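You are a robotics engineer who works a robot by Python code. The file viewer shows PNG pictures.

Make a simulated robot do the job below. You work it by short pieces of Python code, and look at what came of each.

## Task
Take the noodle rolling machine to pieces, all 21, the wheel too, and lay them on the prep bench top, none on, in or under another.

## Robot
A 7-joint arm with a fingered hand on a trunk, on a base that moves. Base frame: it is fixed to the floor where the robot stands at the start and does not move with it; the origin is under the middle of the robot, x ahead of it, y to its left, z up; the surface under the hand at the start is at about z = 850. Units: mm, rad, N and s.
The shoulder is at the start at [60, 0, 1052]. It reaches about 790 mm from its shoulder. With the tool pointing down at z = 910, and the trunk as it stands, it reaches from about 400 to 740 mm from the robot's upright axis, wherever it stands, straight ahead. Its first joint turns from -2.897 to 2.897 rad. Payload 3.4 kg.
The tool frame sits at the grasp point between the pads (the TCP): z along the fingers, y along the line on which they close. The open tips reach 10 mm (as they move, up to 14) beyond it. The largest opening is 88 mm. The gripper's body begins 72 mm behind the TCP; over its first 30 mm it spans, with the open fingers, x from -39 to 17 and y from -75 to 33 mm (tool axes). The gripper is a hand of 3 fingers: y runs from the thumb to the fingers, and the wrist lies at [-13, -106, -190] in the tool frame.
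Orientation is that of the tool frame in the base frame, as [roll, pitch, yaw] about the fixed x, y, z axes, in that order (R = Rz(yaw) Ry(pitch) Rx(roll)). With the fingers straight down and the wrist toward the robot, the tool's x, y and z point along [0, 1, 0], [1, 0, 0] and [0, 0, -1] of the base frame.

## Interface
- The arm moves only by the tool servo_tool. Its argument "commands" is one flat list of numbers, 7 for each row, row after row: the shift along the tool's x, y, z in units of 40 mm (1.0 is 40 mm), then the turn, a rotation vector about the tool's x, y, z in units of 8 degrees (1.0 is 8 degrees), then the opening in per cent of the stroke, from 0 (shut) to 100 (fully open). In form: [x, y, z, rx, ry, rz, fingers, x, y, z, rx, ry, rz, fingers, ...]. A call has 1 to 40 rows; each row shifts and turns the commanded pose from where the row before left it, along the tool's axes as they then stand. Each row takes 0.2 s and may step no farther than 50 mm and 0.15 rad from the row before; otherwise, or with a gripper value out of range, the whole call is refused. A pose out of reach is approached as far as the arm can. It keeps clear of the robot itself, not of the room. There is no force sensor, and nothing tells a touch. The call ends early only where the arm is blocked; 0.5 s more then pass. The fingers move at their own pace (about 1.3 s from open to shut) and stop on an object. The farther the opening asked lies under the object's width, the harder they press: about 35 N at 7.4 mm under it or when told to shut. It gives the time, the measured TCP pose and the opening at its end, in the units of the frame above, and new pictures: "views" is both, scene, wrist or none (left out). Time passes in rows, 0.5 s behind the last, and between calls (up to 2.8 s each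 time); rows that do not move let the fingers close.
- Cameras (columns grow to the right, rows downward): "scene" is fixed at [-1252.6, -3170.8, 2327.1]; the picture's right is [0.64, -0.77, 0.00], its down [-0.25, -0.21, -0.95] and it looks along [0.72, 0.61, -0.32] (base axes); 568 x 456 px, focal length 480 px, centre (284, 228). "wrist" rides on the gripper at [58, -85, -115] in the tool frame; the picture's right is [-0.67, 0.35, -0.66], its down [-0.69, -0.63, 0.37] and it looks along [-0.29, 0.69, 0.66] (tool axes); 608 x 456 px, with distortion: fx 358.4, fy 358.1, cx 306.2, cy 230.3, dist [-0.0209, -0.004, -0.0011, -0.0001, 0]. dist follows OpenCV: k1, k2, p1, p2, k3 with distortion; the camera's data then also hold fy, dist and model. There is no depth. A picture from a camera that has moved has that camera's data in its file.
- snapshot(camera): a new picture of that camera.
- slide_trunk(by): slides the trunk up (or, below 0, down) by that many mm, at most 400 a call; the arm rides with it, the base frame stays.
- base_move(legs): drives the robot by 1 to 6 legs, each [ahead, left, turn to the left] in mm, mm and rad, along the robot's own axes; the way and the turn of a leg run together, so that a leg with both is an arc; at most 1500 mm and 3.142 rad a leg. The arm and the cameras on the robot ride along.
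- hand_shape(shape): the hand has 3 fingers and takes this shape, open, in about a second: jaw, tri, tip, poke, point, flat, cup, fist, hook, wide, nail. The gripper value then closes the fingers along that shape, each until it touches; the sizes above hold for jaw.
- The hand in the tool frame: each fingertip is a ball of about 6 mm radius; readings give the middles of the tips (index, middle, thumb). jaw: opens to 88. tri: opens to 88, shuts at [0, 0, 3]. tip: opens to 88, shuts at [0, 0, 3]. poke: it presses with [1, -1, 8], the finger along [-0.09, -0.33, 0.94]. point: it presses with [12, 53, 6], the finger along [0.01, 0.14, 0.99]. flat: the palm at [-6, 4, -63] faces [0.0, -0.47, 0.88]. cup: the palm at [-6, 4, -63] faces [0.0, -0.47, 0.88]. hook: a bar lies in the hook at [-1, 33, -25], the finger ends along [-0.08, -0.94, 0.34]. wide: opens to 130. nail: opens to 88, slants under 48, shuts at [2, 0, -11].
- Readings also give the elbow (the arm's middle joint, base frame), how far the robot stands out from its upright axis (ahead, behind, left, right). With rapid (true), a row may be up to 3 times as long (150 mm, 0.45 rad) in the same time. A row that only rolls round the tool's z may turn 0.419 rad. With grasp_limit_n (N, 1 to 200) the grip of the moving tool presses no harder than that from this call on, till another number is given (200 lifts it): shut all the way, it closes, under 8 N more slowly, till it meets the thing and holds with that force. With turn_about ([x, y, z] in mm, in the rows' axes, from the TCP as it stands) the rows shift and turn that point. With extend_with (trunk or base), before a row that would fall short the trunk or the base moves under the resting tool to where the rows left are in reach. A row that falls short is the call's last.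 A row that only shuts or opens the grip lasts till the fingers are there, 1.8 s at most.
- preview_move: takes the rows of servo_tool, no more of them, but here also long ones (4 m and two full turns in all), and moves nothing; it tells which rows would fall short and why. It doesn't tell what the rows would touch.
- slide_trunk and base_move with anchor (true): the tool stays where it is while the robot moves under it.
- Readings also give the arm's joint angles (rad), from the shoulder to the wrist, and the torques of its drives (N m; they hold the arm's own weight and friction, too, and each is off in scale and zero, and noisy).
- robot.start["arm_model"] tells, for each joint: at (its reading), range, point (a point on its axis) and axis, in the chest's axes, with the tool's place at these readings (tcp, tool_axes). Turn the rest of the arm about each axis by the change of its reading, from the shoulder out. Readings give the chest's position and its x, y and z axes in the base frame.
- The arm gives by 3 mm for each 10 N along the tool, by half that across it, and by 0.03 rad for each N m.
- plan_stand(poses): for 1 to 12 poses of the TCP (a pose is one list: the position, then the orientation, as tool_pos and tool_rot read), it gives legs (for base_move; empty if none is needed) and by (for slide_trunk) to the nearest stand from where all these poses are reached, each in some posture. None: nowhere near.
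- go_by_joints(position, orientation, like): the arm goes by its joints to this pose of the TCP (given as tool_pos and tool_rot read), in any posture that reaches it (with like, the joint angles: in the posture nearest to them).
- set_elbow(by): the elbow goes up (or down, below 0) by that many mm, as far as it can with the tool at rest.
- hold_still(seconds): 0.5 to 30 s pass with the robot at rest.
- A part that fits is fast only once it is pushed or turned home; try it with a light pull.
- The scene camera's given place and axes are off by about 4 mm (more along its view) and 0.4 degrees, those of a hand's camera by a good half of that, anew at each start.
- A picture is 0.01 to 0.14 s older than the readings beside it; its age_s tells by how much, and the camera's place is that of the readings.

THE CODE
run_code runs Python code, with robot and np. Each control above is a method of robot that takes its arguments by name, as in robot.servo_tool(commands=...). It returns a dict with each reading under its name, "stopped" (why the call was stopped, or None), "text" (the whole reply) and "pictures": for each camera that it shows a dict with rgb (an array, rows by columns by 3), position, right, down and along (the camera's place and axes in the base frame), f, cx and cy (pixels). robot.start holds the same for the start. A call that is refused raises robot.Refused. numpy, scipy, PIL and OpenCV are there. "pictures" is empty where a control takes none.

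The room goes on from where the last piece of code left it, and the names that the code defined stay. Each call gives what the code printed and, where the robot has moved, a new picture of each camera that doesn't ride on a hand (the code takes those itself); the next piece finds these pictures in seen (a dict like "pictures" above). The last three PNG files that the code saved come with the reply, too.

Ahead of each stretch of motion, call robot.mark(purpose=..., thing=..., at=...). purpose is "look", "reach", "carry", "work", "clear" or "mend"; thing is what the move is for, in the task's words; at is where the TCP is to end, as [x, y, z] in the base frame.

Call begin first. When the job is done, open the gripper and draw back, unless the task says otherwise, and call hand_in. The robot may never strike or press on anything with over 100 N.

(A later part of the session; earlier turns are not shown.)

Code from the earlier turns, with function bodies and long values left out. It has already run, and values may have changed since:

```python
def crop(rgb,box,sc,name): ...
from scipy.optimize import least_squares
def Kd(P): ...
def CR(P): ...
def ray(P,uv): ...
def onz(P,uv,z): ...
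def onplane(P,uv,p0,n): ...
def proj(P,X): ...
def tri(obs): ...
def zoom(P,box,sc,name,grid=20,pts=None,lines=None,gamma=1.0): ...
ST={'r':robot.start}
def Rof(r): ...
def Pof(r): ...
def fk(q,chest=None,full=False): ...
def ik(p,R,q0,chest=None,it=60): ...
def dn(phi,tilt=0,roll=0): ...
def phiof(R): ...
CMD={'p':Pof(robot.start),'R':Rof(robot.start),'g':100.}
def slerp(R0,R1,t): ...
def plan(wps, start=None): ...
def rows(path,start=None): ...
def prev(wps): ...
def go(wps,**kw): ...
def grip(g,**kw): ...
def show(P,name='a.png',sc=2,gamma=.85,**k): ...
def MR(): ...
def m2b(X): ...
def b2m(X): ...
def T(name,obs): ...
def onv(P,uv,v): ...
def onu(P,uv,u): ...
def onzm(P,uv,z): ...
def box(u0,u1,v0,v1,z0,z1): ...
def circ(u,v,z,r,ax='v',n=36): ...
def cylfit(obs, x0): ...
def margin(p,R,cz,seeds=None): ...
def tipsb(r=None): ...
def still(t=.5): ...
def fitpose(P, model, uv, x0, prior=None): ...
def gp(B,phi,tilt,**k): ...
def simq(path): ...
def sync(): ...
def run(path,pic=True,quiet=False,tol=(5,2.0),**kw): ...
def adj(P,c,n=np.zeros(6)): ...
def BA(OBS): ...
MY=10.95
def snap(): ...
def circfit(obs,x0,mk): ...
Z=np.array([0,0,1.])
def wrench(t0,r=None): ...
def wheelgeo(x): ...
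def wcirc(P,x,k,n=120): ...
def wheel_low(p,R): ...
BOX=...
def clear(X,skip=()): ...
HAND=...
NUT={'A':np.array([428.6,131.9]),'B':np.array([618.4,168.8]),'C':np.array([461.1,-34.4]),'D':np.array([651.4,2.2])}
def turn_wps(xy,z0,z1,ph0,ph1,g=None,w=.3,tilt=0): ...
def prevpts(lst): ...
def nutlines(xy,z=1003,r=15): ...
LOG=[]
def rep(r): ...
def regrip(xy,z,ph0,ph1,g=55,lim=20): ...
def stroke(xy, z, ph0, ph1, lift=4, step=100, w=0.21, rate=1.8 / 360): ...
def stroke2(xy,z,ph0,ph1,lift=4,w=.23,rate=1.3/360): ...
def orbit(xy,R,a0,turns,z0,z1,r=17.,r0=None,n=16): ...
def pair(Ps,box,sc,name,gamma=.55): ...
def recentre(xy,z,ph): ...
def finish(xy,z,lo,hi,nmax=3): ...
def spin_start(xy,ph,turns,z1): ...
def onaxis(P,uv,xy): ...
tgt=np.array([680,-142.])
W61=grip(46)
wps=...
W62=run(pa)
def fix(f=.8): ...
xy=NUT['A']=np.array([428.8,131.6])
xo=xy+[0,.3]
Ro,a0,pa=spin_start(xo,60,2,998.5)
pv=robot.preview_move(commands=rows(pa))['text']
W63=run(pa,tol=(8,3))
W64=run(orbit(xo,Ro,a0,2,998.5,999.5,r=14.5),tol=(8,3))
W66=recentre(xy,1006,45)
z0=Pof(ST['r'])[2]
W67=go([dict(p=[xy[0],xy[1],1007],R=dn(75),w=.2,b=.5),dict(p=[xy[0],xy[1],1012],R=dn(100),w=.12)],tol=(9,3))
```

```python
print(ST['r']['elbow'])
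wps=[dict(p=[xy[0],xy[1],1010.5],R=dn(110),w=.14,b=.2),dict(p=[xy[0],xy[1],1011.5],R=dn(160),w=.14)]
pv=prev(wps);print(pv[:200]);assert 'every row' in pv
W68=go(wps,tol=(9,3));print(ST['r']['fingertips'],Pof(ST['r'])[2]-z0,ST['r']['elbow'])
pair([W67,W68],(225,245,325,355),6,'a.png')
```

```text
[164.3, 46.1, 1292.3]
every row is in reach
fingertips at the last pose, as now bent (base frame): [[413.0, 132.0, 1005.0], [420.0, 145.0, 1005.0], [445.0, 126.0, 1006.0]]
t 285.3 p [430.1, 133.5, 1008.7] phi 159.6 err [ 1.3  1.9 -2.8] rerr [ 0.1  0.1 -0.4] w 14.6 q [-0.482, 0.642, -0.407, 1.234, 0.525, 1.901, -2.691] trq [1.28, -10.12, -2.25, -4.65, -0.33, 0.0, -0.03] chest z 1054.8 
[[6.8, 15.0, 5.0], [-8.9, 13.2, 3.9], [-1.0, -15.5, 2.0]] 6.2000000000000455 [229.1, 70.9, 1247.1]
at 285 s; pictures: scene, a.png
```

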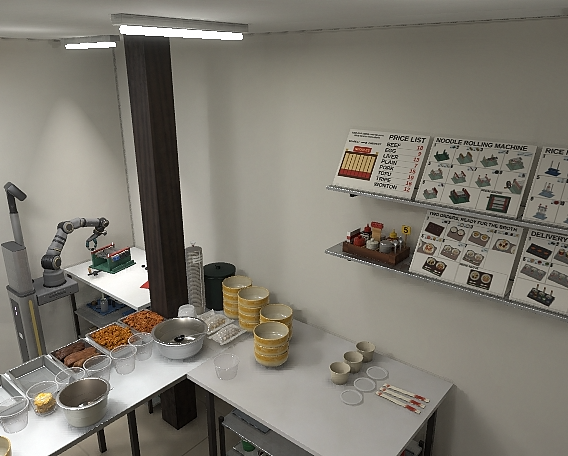

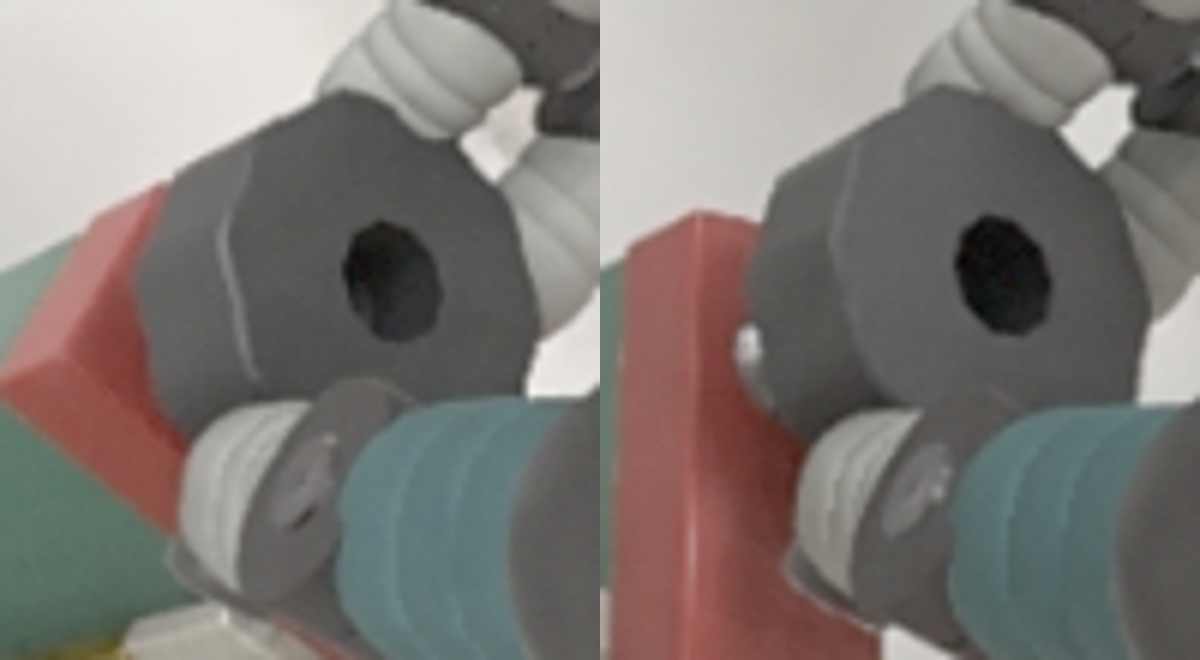

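```python
tgt=np.array([640,-303.])
robot.mark(purpose='carry',thing='front left nut',at=[tgt[0],tgt[1],861])
wps=[dict(p=[xy[0],xy[1],1030],R=dn(152),v=5,b=3),dict(p=[450,95,1055],R=dn(120),v=25,b=25,w=.14),dict(p=[580,-190,1040],R=dn(25),b=60,w=.14),dict(p=[tgt[0]-3,tgt[1]+4,930],R=dn(-18),b=25,w=.14),dict(p=[tgt[0],tgt[1],876],R=dn(-22),v=22,b=6),dict(p=[tgt[0],tgt[1],863],v=7)]
pv=prev(wps);assert 'every row' in pv,pv
pa=plan(wps);c=min(clear(HAND@R.T+p,skip='A') for p,R,g in pa[5:]);print(c);assert c[0]>20
run(pa,pic=False)
W69=grip(46)
for k in 'ABCD':
    b=BOX[k];BOX[k]=(b[0]+11,b[1]-11,b[2]+11,b[3]-11,b[4],b[5])
Pb=m2b([0,-84.8,987]);Rr=dn(MY-90)
robot.mark(purpose='reach',thing='right bar',at=list(Pb))
wps=[dict(p=[638,-302,905],v=20,b=20,g=48),dict(p=[590,-200,1050],R=dn(-40),b=60,w=.14),dict(p=Pb+[0,-5,55],R=Rr,b=25,g=44,w=.14),dict(p=Pb+[0,0,20],v=16)]
pv=prev(wps);assert 'every row' in pv,pv
pa=plan(wps);c=min(clear(HAND@R.T+p) for p,R,g in pa[:-3]);print(c);assert c[0]>20
W70=run(pa);print(ST['r']['stands out'],ST['r']['elbow'])
zoom(W69,(200,220,420,400),4,'b.png',gamma=.6,grid=10)
show(W70,lines=box(-108.5,108.5,-94.5,-75,977,988.6),pts=tipsb())
```

```text
(47, 'C')
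t 291.5 p [639.8, -302.9, 862.5] phi -22.2 err [-0.2  0.1 -0.5] rerr [ 0.1  0.1 -0.2] w 15.4 q [0.185, 1.286, -0.887, 0.815, 1.243, 0.754, -0.614] trq [-0.02, -9.38, -2.74, -1.71, 0.01, -0.06, -0.07] chest z 1055.5 
t 294.0 p [639.1, -303.8, 860.3] phi -22.2 err [-0.9 -0.8 -2.7] rerr [ 0.1  0.1 -0.2] w 41.3 q [0.182, 1.281, -0.881, 0.831, 1.246, 0.747, -0.628] trq [-0.22, -12.31, -3.21, -2.66, 0.14, -0.31, -0.05] chest z 1055.3 
(52, 'Rw')
t 298.3 p [555.7, -16.4, 1005.1] phi -79.2 err [-0.3 -0.2 -1.9] rerr [ 0.1  0.1 -0.1] w 39.5 q [-0.951, 1.248, -1.644, 1.342, 0.74, 1.337, 0.986] trq [0.27, -9.08, -5.96, -1.52, -0.27, -0.24, 0.03] chest z 1056.4 
[612.0, 245.0, 250.0, 237.0] [230.6, 181.6, 1144.5]
at 298 s; pictures: scene, b.png, a.png
```

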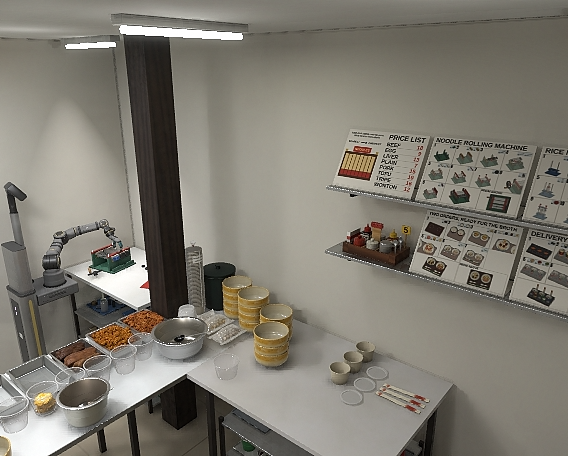

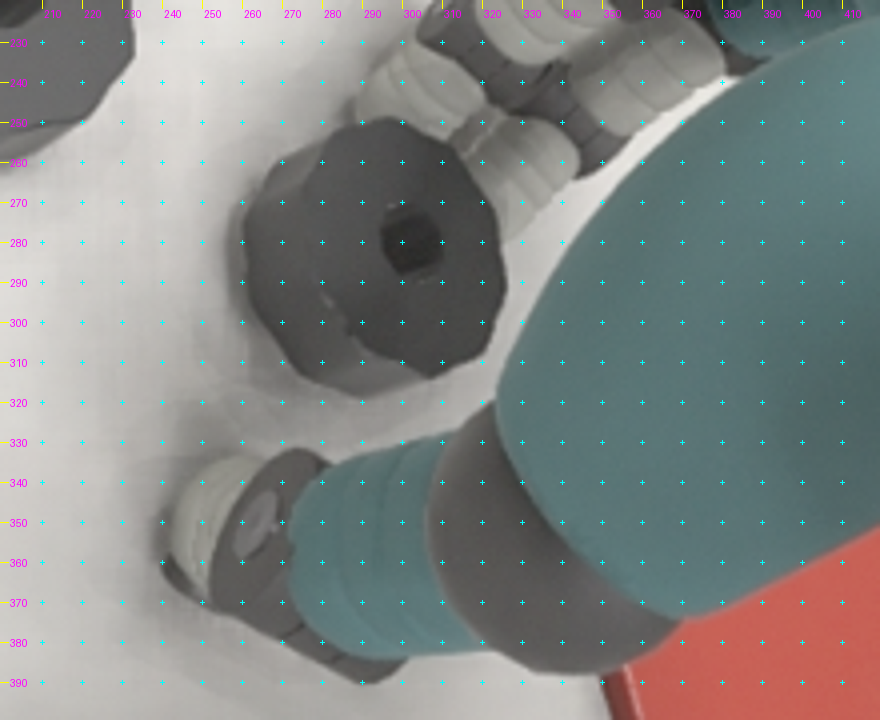

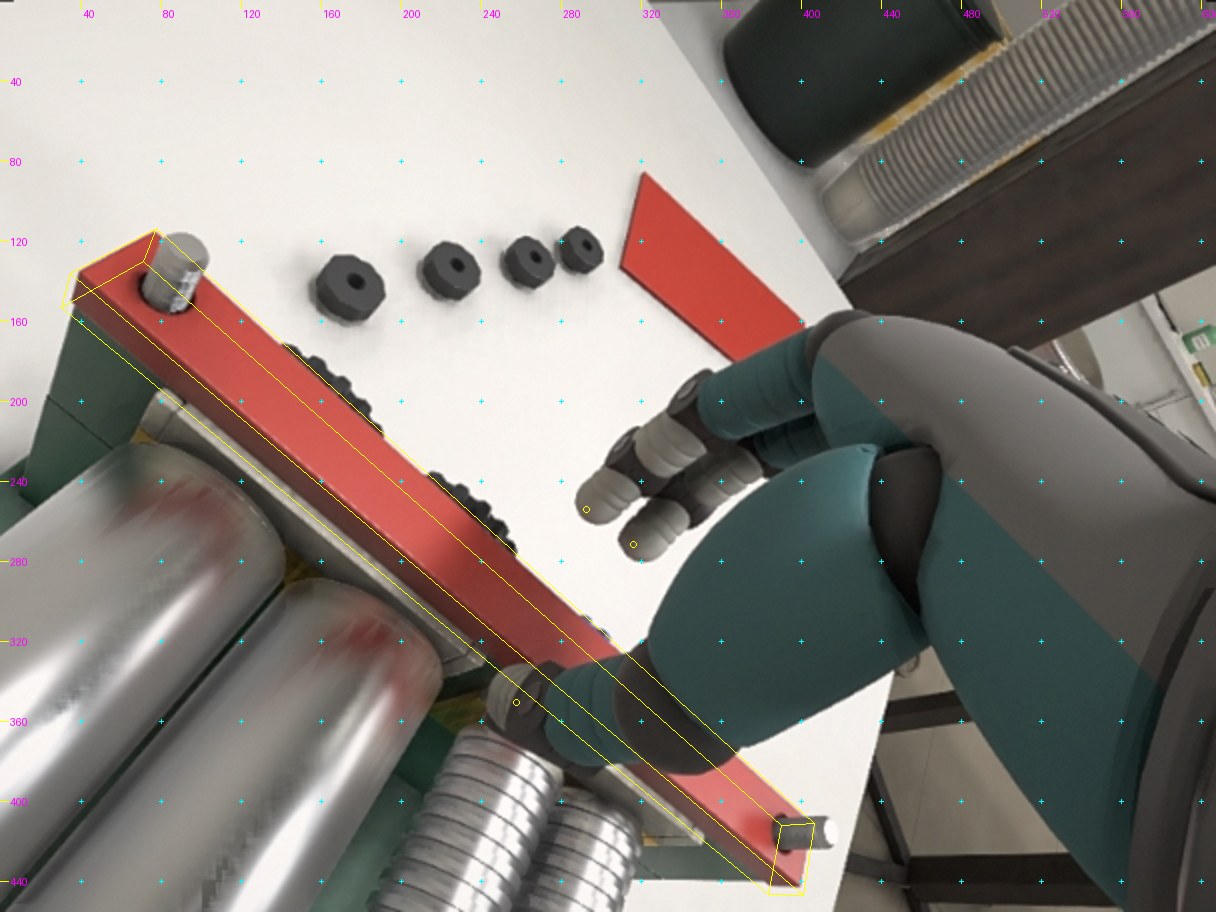

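```python
fix()
Pb=m2b([1,-85,987])
go([dict(p=Pb,v=8)],pic=False)
W71=grip(0,grasp_limit_n=25);print(b2m(tipsb()));t0=ST['r']['joint torques']
robot.mark(purpose='work',thing='right bar: lift it off its studs',at=list(Pb+Z*28))
W72=go([dict(p=Pb+Z*10,v=3)],tol=(9,3));print(wrench(t0))
show(W72,lines=box(-108.5,108.5,-94.5,-75,987,998.6))
```

```text
t 299.4 p [556.6, -16.8, 985.0] phi -79.2 err [-0.4 -0.6 -2. ] rerr [ 0.1  0.1 -0.1] w 39.5 q [-0.956, 1.285, -1.634, 1.367, 0.773, 1.312, 0.988] trq [-0.24, -9.1, -6.12, -0.89, -0.28, -0.39, -0.03] chest z 1053.8 
t 301.3 p [556.6, -16.7, 984.6] phi -79.2 err [-0.4 -0.5 -2.4] rerr [ 0.1  0.1 -0.1] w 12.5 q [-0.956, 1.285, -1.634, 1.367, 0.773, 1.311, 0.988] trq [-0.15, -9.21, -6.49, -0.85, -0.33, -0.36, -0.01] chest z 1053.8 
[[  4.5 -96.4 981.5]
 [ -9.  -97.9 981.1]
 [  0.6 -72.7 982.2]]
t 302.7 p [557.6, -16.4, 997.0] phi -79.3 err [ 0.6 -0.2  0. ] rerr [ 0.1  0.1 -0.2] w 10.2 q [-0.948, 1.269, -1.642, 1.346, 0.759, 1.33, 0.986] trq [-0.06, -10.18, -6.76, -1.01, -0.52, -0.38, -0.05] chest z 1053.8 
[-0.5  0.1  1.8]
at 303 s; pictures: scene, a.png
```

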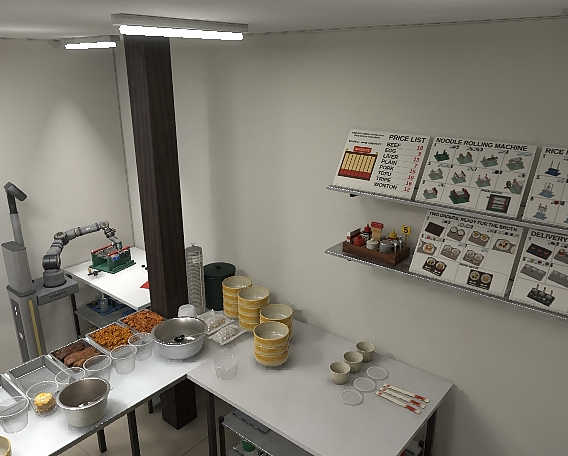

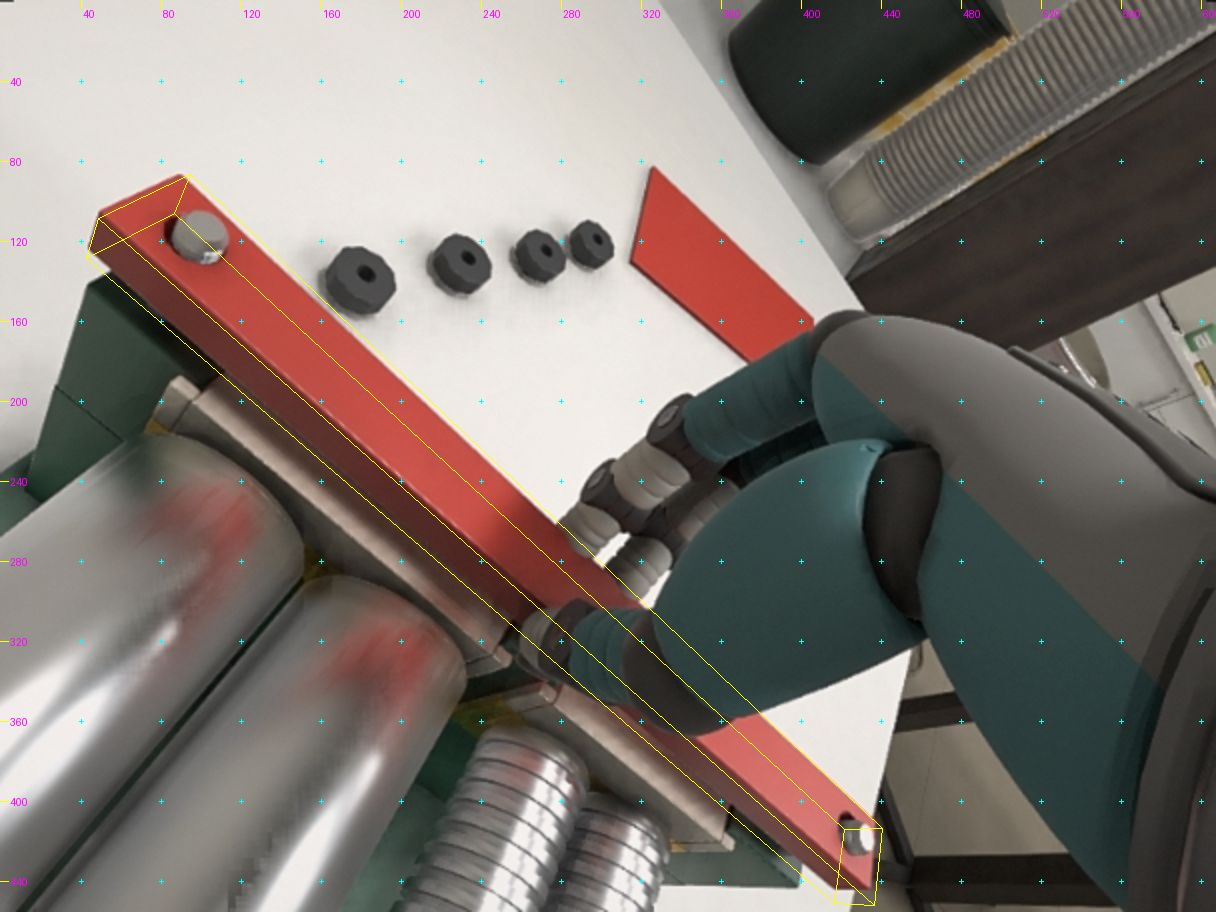

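```python
W73=go([dict(p=Pb+Z*40,v=7)],tol=(9,3));print(wrench(t0),ST['r']['fingertips'])
show(W73,lines=box(-108.5,108.5,-94.5,-75,1017,1028.6))
```

```text
t 304.1 p [557.3, -15.9, 1025.7] phi -79.2 err [ 0.3  0.3 -1.3] rerr [ 0.1  0.1 -0.1] w 10.6 q [-0.927, 1.22, -1.669, 1.285, 0.724, 1.386, 0.977] trq [0.45, -10.15, -6.42, -1.67, -0.43, -0.32, -0.04] chest z 1053.8 
[-0.3  0.1  1.3] [[4.5, 11.9, 2.5], [-9.9, 12.1, 2.9], [0.1, -12.7, 2.4]]
at 304 s; pictures: scene, a.png
```

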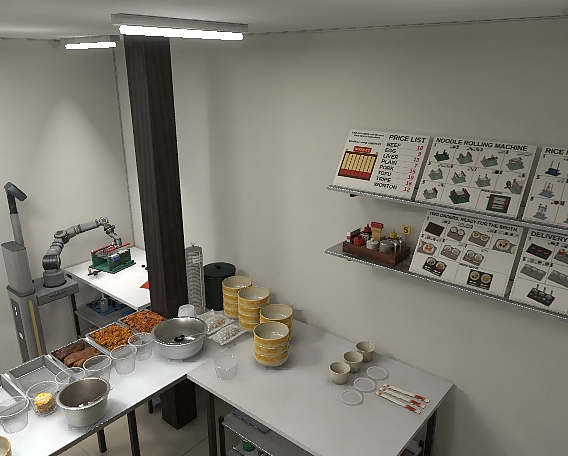

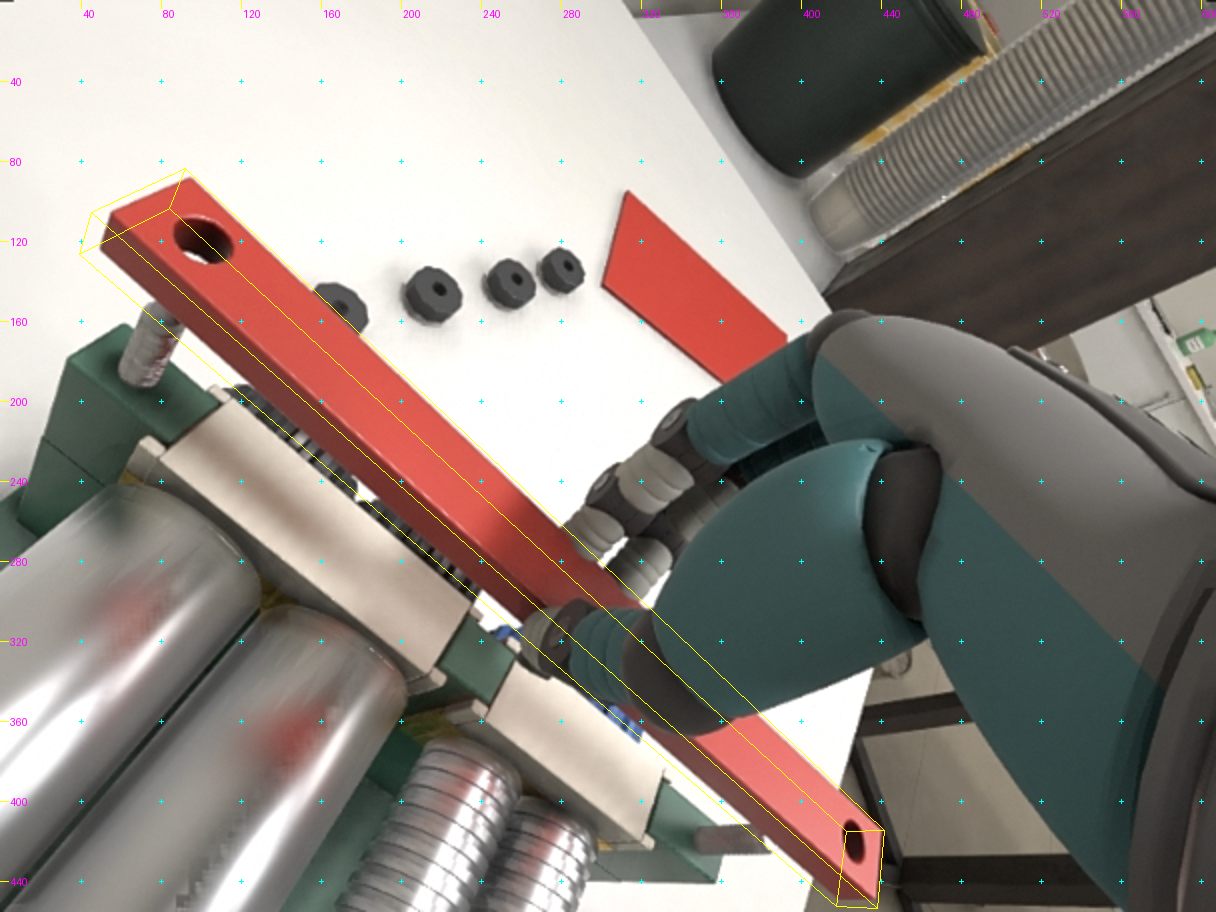

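```python
def boxpts(x0,x1,y0,y1,z0,z1,n=9): return np.array([[x,y,z] for x in np.linspace(x0,x1,n) for y in (y0,y1) for z in (z0,z1)])
def check(wps,obj=None,skip0=0,skip1=0,mn=12,skip=()):
    pv=prev(wps);assert 'every row' in pv,pv
    pa=plan(wps);sub=pa[skip0:len(pa)-skip1]
    ch=min(clear(HAND@R.T+p,skip) for p,R,g in sub);co=(999,'') if obj is None else min(clear(obj@R.T+p,skip) for p,R,g in sub)
    print('rows',len(pa),'hand',ch,'obj',co);assert ch[0]>=mn and co[0]>=mn;return pa
BAR=boxpts(-109,109,-10,10,-4,8,21)
BOX['Rw']=(-109,109,-97,-74,850,978)
tgt=np.array([592,-222.])
robot.mark(purpose='carry',thing='right bar',at=[tgt[0],tgt[1],860])
wps=[dict(p=[562,-80,1045],R=dn(-68),b=40,v=28,w=.11),dict(p=[585,-215,1010],R=dn(-22),b=45,w=.12,v=32),dict(p=[tgt[0],tgt[1],915],R=dn(0),b=20,w=.11,v=28),dict(p=[tgt[0],tgt[1],872],v=18,b=5),dict(p=[tgt[0],tgt[1],862],v=6)]
pa=check(wps,BAR,1)
run(pa,pic=False)
W74=grip(38)
show(W74)
```

```text
rows 17 hand (60, 'roll') obj (34, 'D')
t 307.9 p [591.7, -222.2, 860.3] phi -0.5 err [-0.3 -0.2 -1.7] rerr [-0.1  0.  -0.5] w 10.0 q [0.042, 0.963, -0.707, 1.375, 1.407, 0.74, -1.347] trq [0.4, -10.33, -2.86, -2.83, 0.2, -0.03, -0.02] chest z 1055.0 
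t 310.2 p [590.6, -222.8, 860.8] phi -0.5 err [-1.4 -0.8 -1.2] rerr [ 0.   0.  -0.5] w 33.1 q [0.044, 0.963, -0.707, 1.375, 1.408, 0.738, -1.349] trq [-0.23, -11.07, -3.38, -3.49, 0.3, -0.14, -0.03] chest z 1054.9
at 310 s; pictures: scene, a.png
```

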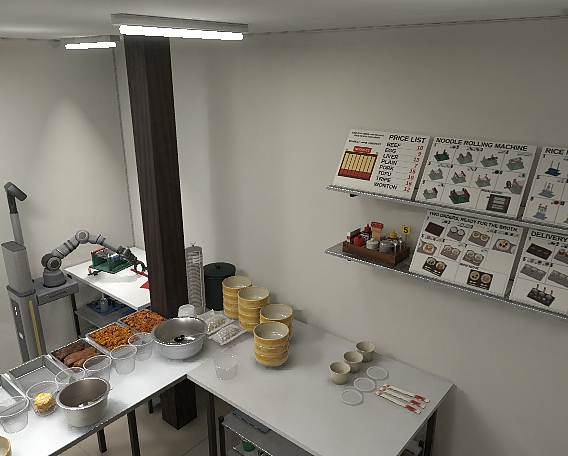

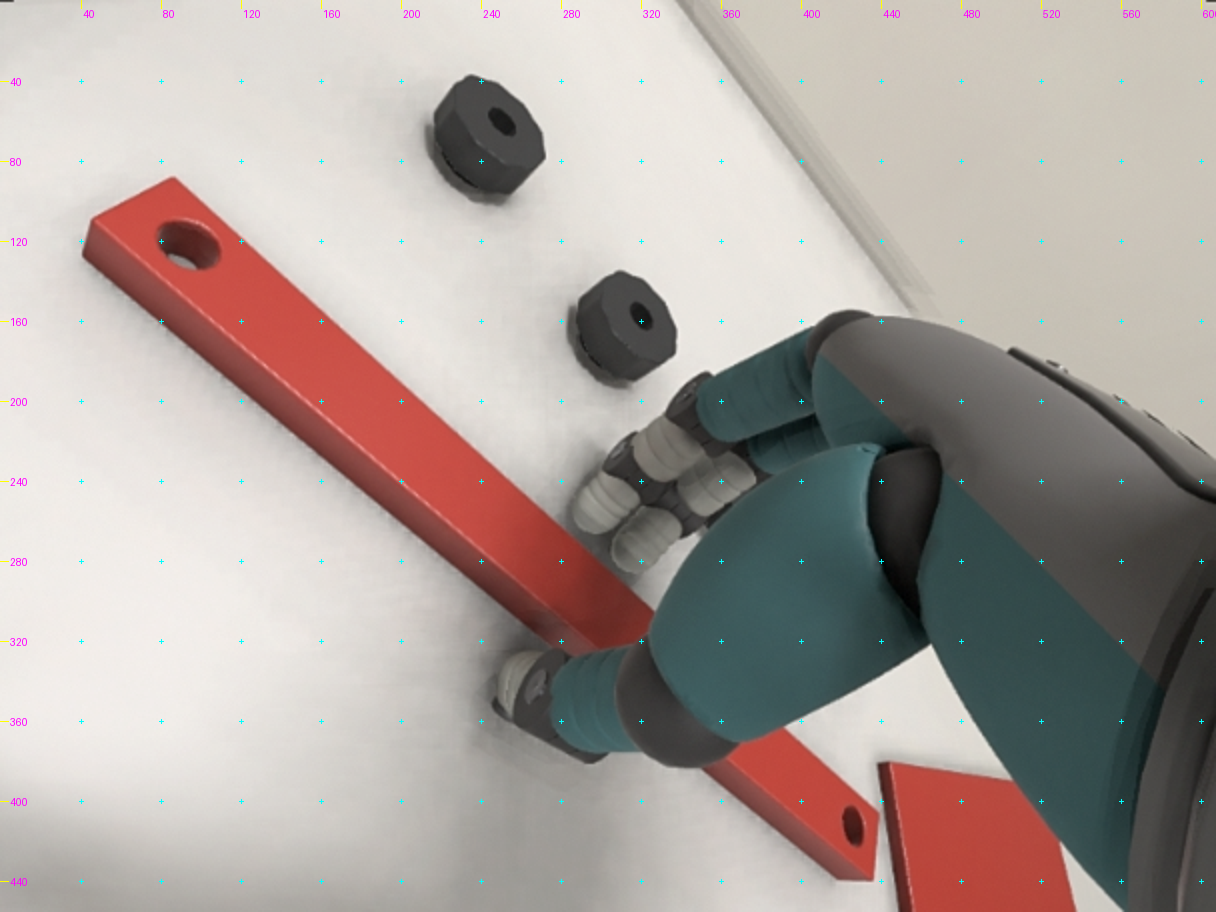

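```python
print(onz(W74,(438,406),860),onz(W74,(439,382),850),onz(W74,(449,455),850))
Pb=m2b([0,84.8,987]);Rl=dn(MY+90)
robot.mark(purpose='reach',thing='left bar',at=list(Pb))
wps=[dict(p=[591,-222,900],v=20,b=20,g=42),dict(p=[565,-170,1030],R=dn(30),b=60,w=.14),dict(p=m2b([5,-70,1045]),R=dn(75),w=.14,g=44)]
W75=run(check(wps))
wps=[dict(p=Pb+[0,-10,50],R=Rl,b=25,g=44,w=.14),dict(p=Pb+[0,0,20],v=16)]
W76=run(check(wps,skip1=2));print(ST['r']['stands out'],ST['r']['elbow'])
show(W75,'b.png')
show(W76,lines=box(-108.5,108.5,75,94.5,978,988.6),pts=tipsb())
```

```text
[ 604.9 -335.5  860. ] [ 627.9 -348.7  850. ] [ 592.2 -365.1  850. ]
rows 12 hand (60, 'roll') obj (999, '')
t 313.2 p [558.5, 0.2, 1042.8] phi 74.6 err [ 0.4  0.9 -2.2] rerr [-0.3  0.1 -0.4] w 38.6 q [-0.141, 0.707, -0.628, 1.087, 1.031, 1.566, -1.751] trq [0.2, -10.03, -1.89, -4.8, 0.56, 0.2, -0.02] chest z 1055.4 
rows 6 hand (43, 'Lw') obj (999, '')
t 315.2 p [524.3, 152.5, 1004.8] phi 100.7 err [ 0.5  2.1 -2.2] rerr [ 0.   0.2 -0.3] w 38.6 q [-0.396, 0.726, -0.506, 1.14, 0.956, 1.55, -1.904] trq [0.07, -10.75, -1.94, -4.61, 0.41, 0.16, -0.01] chest z 1055.3 
[602.0, 245.0, 239.0, 237.0] [251.0, 57.2, 1231.7]
at 315 s; pictures: scene, b.png, a.png
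```

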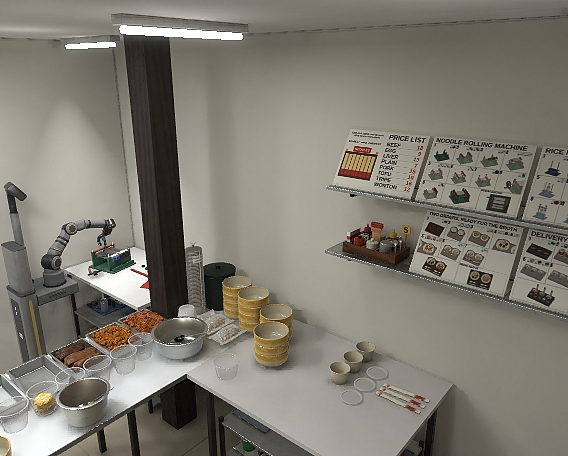

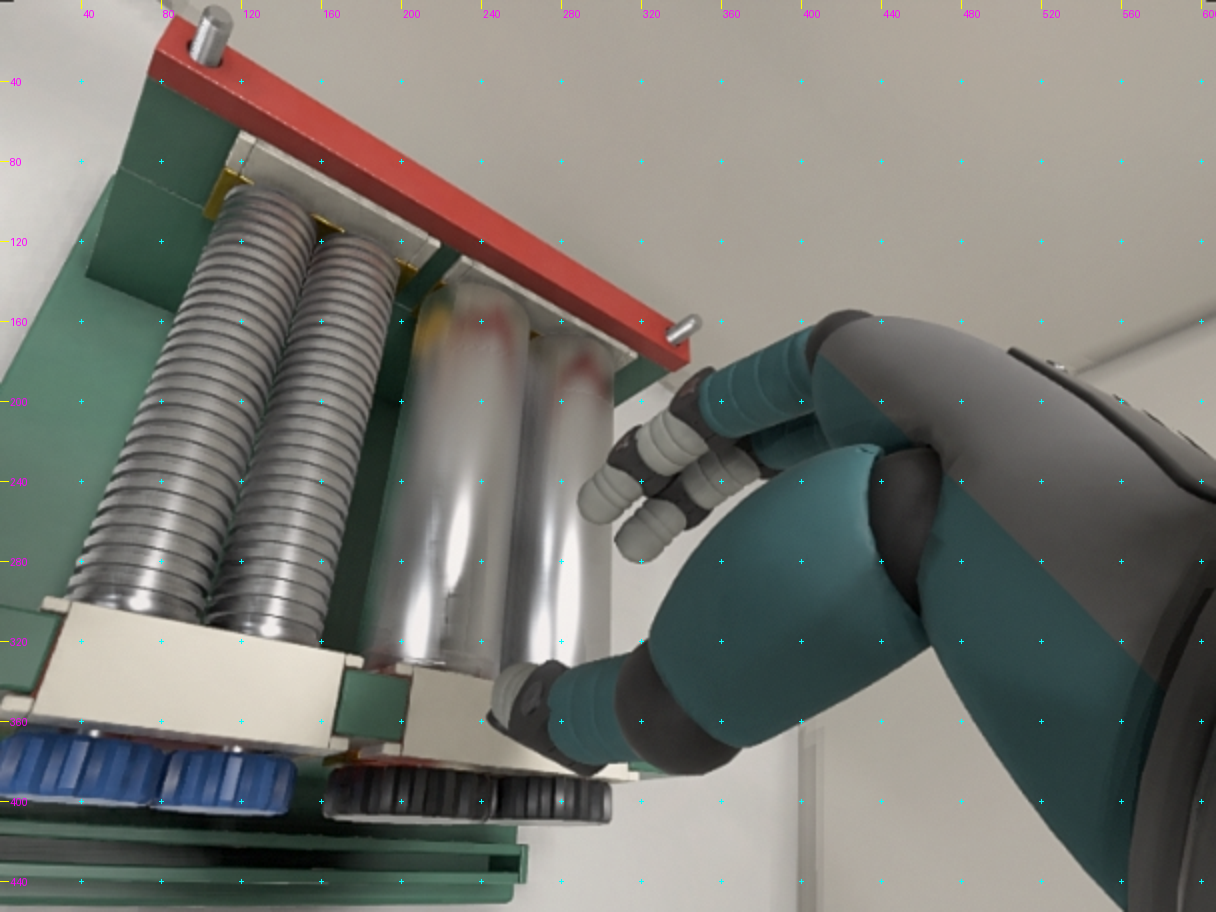

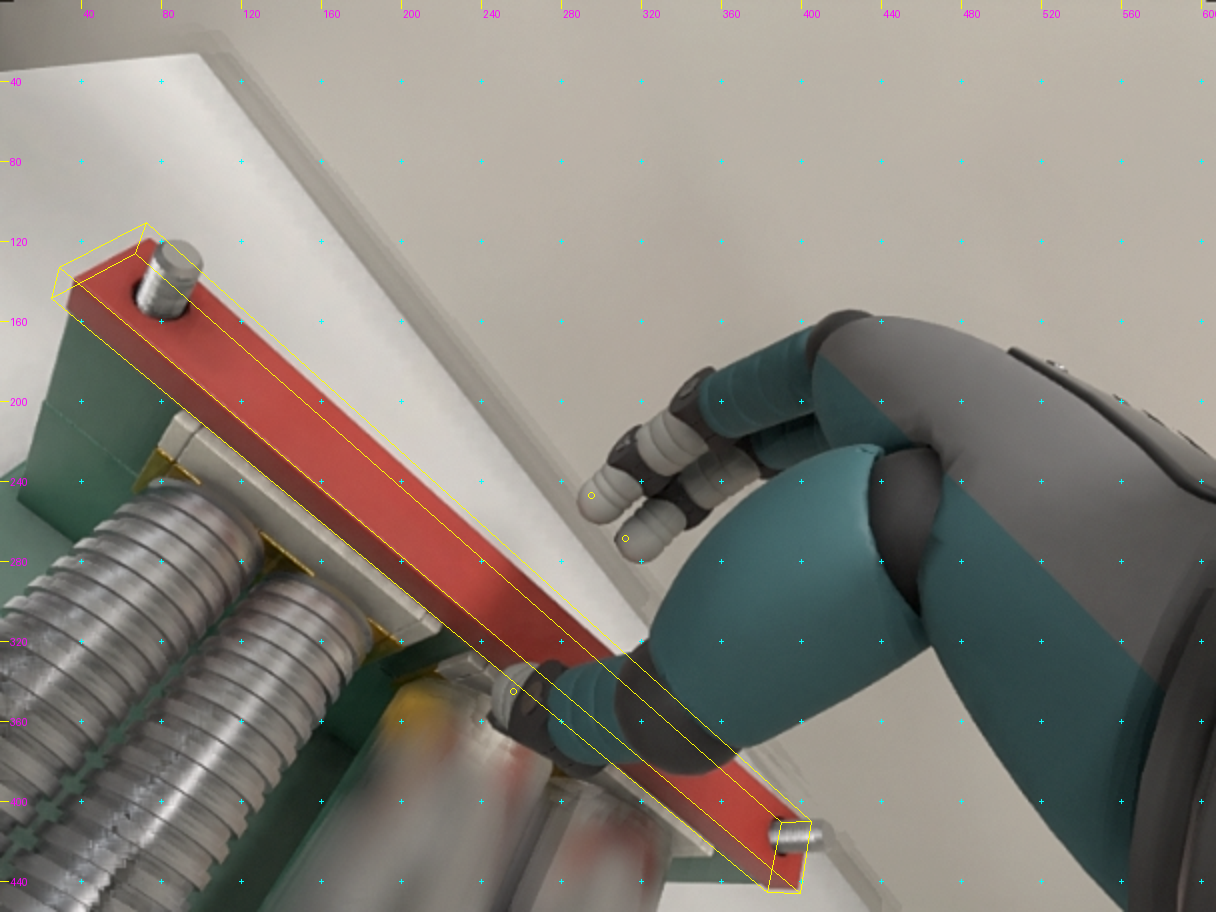

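```python
fix()
Pb=m2b([.5,84.3,986.5])
go([dict(p=Pb,v=8)],pic=False)
grip(0,pic=False);print(b2m(tipsb()));t0=ST['r']['joint torques']
robot.mark(purpose='work',thing='left bar: lift it off its studs',at=list(Pb+Z*40))
W77=go([dict(p=Pb+Z*12,v=4,b=2),dict(p=Pb+Z*40,v=7)],tol=(9,3));print(wrench(t0),ST['r']['fingertips'])
show(W77,lines=box(-108.5,108.5,75,94.5,1018,1028.6))
```

```text
t 316.4 p [523.7, 149.9, 988.0] phi 100.7 err [-0.7 -0.1  1.5] rerr [ 0.   0.2 -0.3] w 38.6 q [-0.391, 0.74, -0.496, 1.178, 0.96, 1.515, -1.941] trq [0.25, -10.41, -1.76, -4.86, 0.5, 0.15, -0.02] chest z 1055.3 
t 318.4 p [525.7, 150.6, 986.9] phi 100.6 err [1.3 0.6 0.4] rerr [ 0.   0.1 -0.4] w 11.3 q [-0.391, 0.74, -0.496, 1.176, 0.962, 1.513, -1.941] trq [0.73, -10.83, -2.92, -3.68, -0.32, 0.43, -0.01] chest z 1055.6 
[[ -8.5  96.8 983.9]
 [  9.8  96.7 984.1]
 [  0.1  72.  984.5]]
t 320.5 p [524.3, 148.4, 1028.5] phi 100.7 err [-0.1 -1.6  2. ] rerr [-0.1  0.2 -0.3] w 0.3 q [-0.374, 0.712, -0.492, 1.086, 0.941, 1.595, -1.862] trq [0.31, -10.36, -1.64, -4.82, 0.56, 0.21, 0.03] chest z 1055.6 
[1.7 3.4 0.2] [[4.6, 1.6, 2.1], [-9.7, 1.3, 3.1], [-2.3, 2.4, 1.4]]
at 321 s; pictures: scene, a.png
```

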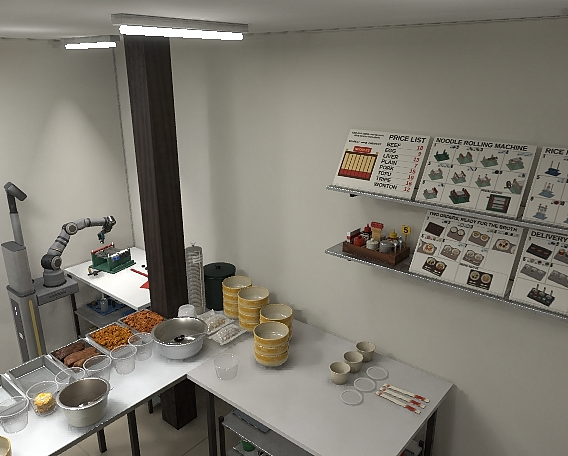

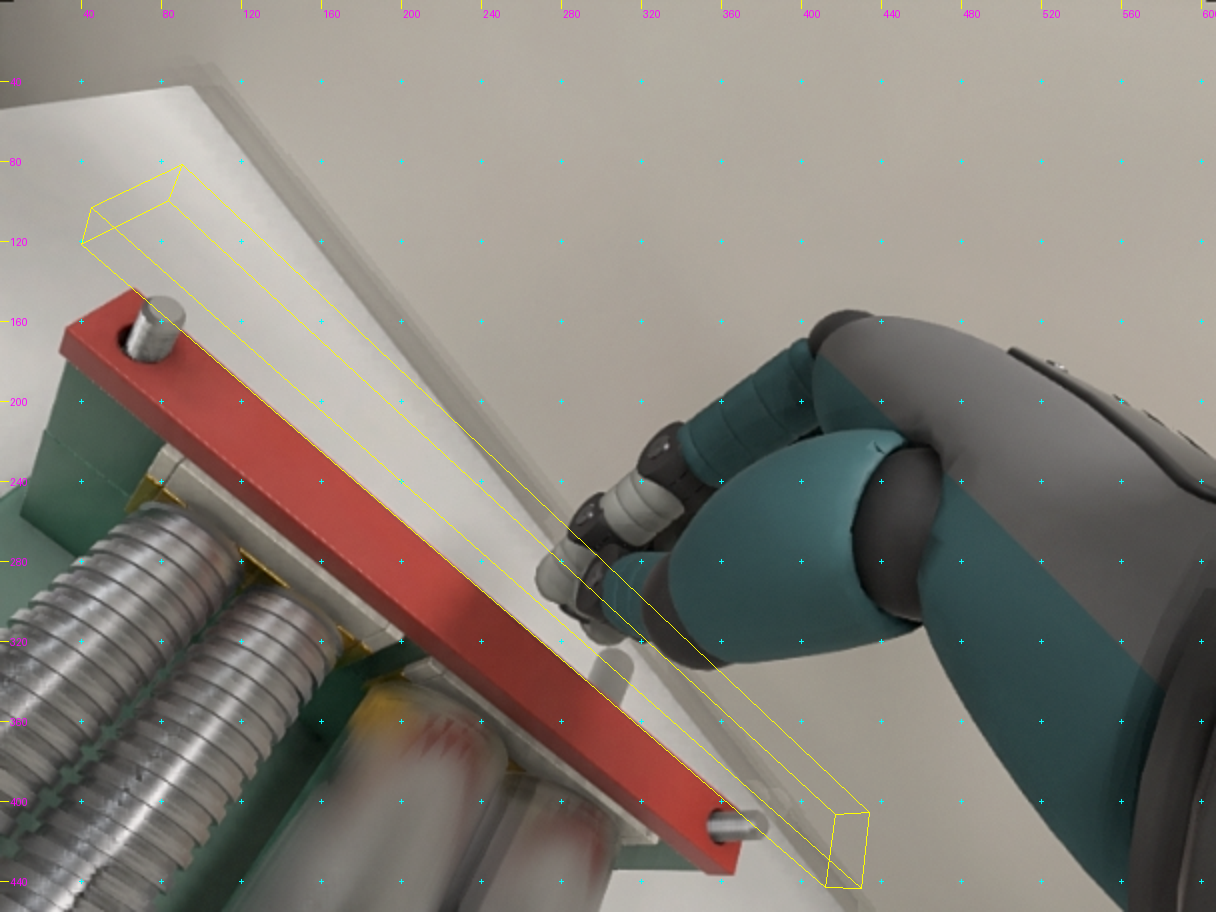

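```python
zoom(W77,(10,130,150,250),7,'a.png',gamma=.7,grid=10,lines=box(-107,107,75.5,94,978,988.6))
zoom(W77,(290,360,410,456),7,'b.png',gamma=.7,grid=10,lines=box(-107,107,75.5,94,978,988.6))
zoom(W76,(10,110,150,230),7,'c.png',gamma=.7,grid=10,lines=box(-107,107,75.5,94,978,988.6))
for P,pts in ((W76,[(37,138.5),(74,119),(399,444),(380,444)]),(W77,[(32.5,164),(67,143),(366,437),(354,437)])):
    print(onv(P,pts[0],75.5),onv(P,pts[1],94),onv(P,pts[2],75.5),onv(P,pts[3],75.5))
```

```text
[-105.8   75.5  988.5] [-106.7   94.   985.7] [107.3  75.5 989. ] [107.9  75.5 975.9]
[-107.4   75.5  989.6] [-108.1   94.   988. ] [103.7  75.5 990.3] [104.   75.5 980.9]
at 321 s; pictures: a.png, b.png, c.png
```

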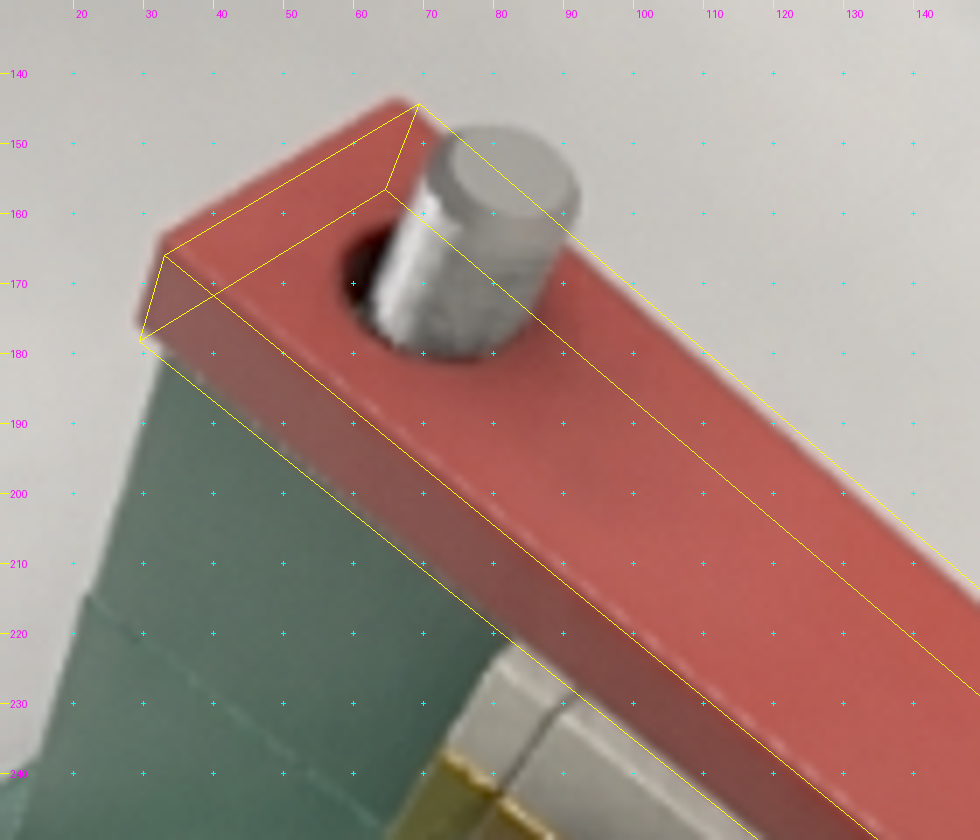

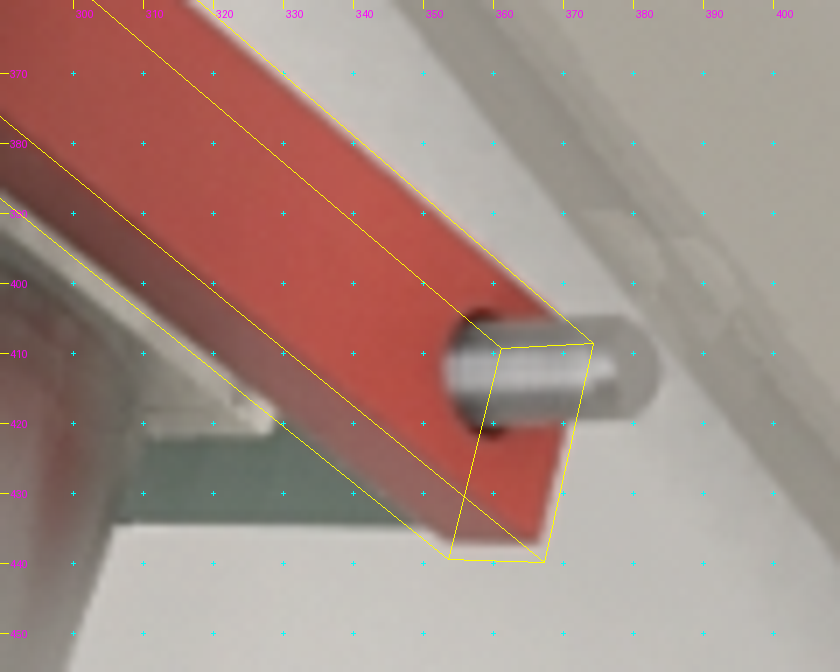

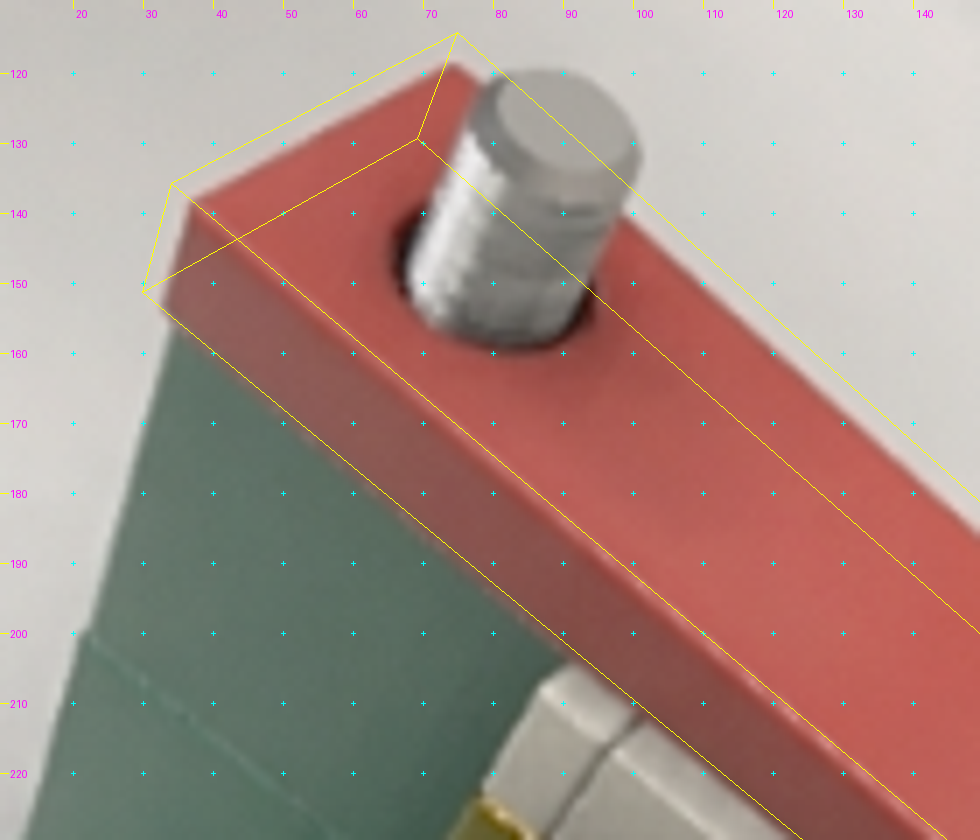

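```python
def locate(P,pairs):
    # true offset of the hand from its reading, from known machine points
    X=np.array([m2b(p) for p,_ in pairs]);uv=np.array([q for _,q in pairs])
    r=least_squares(lambda d:np.r_[(proj(P,X-d)-uv).ravel(),d/4],np.zeros(3));return r.x,r.fun[:-3]
SA=(-96.8,84.8,1002.3);SB=(96.8,84.8,1002.3);SC=(-96.8,-84.8,1002.3);SD=(96.8,-84.8,1002.3)
print(locate(W77,[(SA,(81,154.3)),(SB,(379.8,412))]),locate(W76,[(SA,(89.3,127.5)),(SB,(407,415))]))
d,_=locate(W77,[(SA,(81,154.3)),(SB,(379.8,412))]);print(W77['tp']+d-CMD['p'])
for n,P in (('W70',W70),):print(locate(P,[(SD,(91,125)),(SC,(414.5,415.5))]))
print([ (np.round(Pof(r)-fk(r['joint angles'],r['chest position'])[0],1).tolist()) for r in LOG[-14:]])
```

```text
(array([ 0.3, -0.7, -0.5]), array([ 0.3, -0.3, -0.4,  0.4])) (array([-0.2, -1.1,  2.6]), array([-0.6,  0.6,  0.8, -0.8]))
[ 0.2 -2.2  1.5]
(array([-0.7, -0.2, -0.9]), array([ 0.5, -0.5, -0.7,  0.7]))
[[0.0, 1.5, 0.9], [0.6, 1.0, 0.6], [0.5, 1.1, 0.2], [-0.9, 0.2, 0.5], [-1.0, 0.3, -0.0], [-0.4, 0.6, 2.8], [-1.1, 0.7, 1.1], [-0.1, -0.8, 0.5], [-1.1, 0.1, 1.0], [-0.6, 0.0, 0.7], [-0.8, 1.1, -0.3], [-1.4, 0.8, 1.5], [-0.7, 1.0, -0.5], [-1.2, -0.3, 1.6]]
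at 321 s; pictures: none, as the robot has not moved
```

```python
CMD['p']=W77['tp']+d
Pb=m2b([.5,84.6,984.5])
robot.mark(purpose='mend',thing='left bar: grip again after it slipped',at=list(Pb))
pa=[(CMD['p'],CMD['R'],44)];pa+=plan([dict(p=Pb+Z*10,v=14,b=4,g=44),dict(p=Pb,v=7)],dict(CMD,g=44))
run(pa,pic=False)
W78=grip(0);print(b2m(tipsb()));t0=ST['r']['joint torques']
robot.mark(purpose='work',thing='left bar: lift it off its studs',at=list(Pb+Z*40))
W79=go([dict(p=Pb+Z*10,v=3)],tol=(9,3));print(wrench(t0),ST['r']['fingertips'])
show(W79,lines=box(-107,107,75.5,94,988,998.6))
```

```text
t 323.1 p [523.9, 151.1, 984.4] phi 100.6 err [-0.4  0.8 -0.1] rerr [-0.1  0.3 -0.4] w 38.4 q [-0.379, 0.737, -0.468, 1.183, 0.944, 1.499, -1.937] trq [0.13, -10.32, -1.98, -4.61, 0.44, 0.12, -0.03] chest z 1055.6 
t 324.7 p [523.9, 150.9, 984.4] phi 100.7 err [-0.4  0.6 -0.1] rerr [ 0.   0.2 -0.3] w 13.3 q [-0.379, 0.737, -0.468, 1.183, 0.944, 1.499, -1.939] trq [-0.18, -10.7, -1.86, -4.6, 0.56, 0.19, 0.01] chest z 1055.9 
[[ -5.2  97.6 980.9]
 [  9.4  98.4 981.7]
 [  0.8  73.8 982.5]]
t 325.9 p [524.7, 151.4, 993.5] phi 100.6 err [ 0.4  1.1 -1. ] rerr [-0.   0.3 -0.3] w 11.0 q [-0.377, 0.731, -0.468, 1.162, 0.939, 1.517, -1.918] trq [-0.38, -11.22, -1.42, -4.86, 0.46, 1.06, 0.11] chest z 1055.3 
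[-3.6 -0.5  1.9] [[8.9, 11.7, 3.2], [-8.6, 13.2, 3.2], [1.7, -12.3, 2.2]]
at 326 s; pictures: scene, a.png
```

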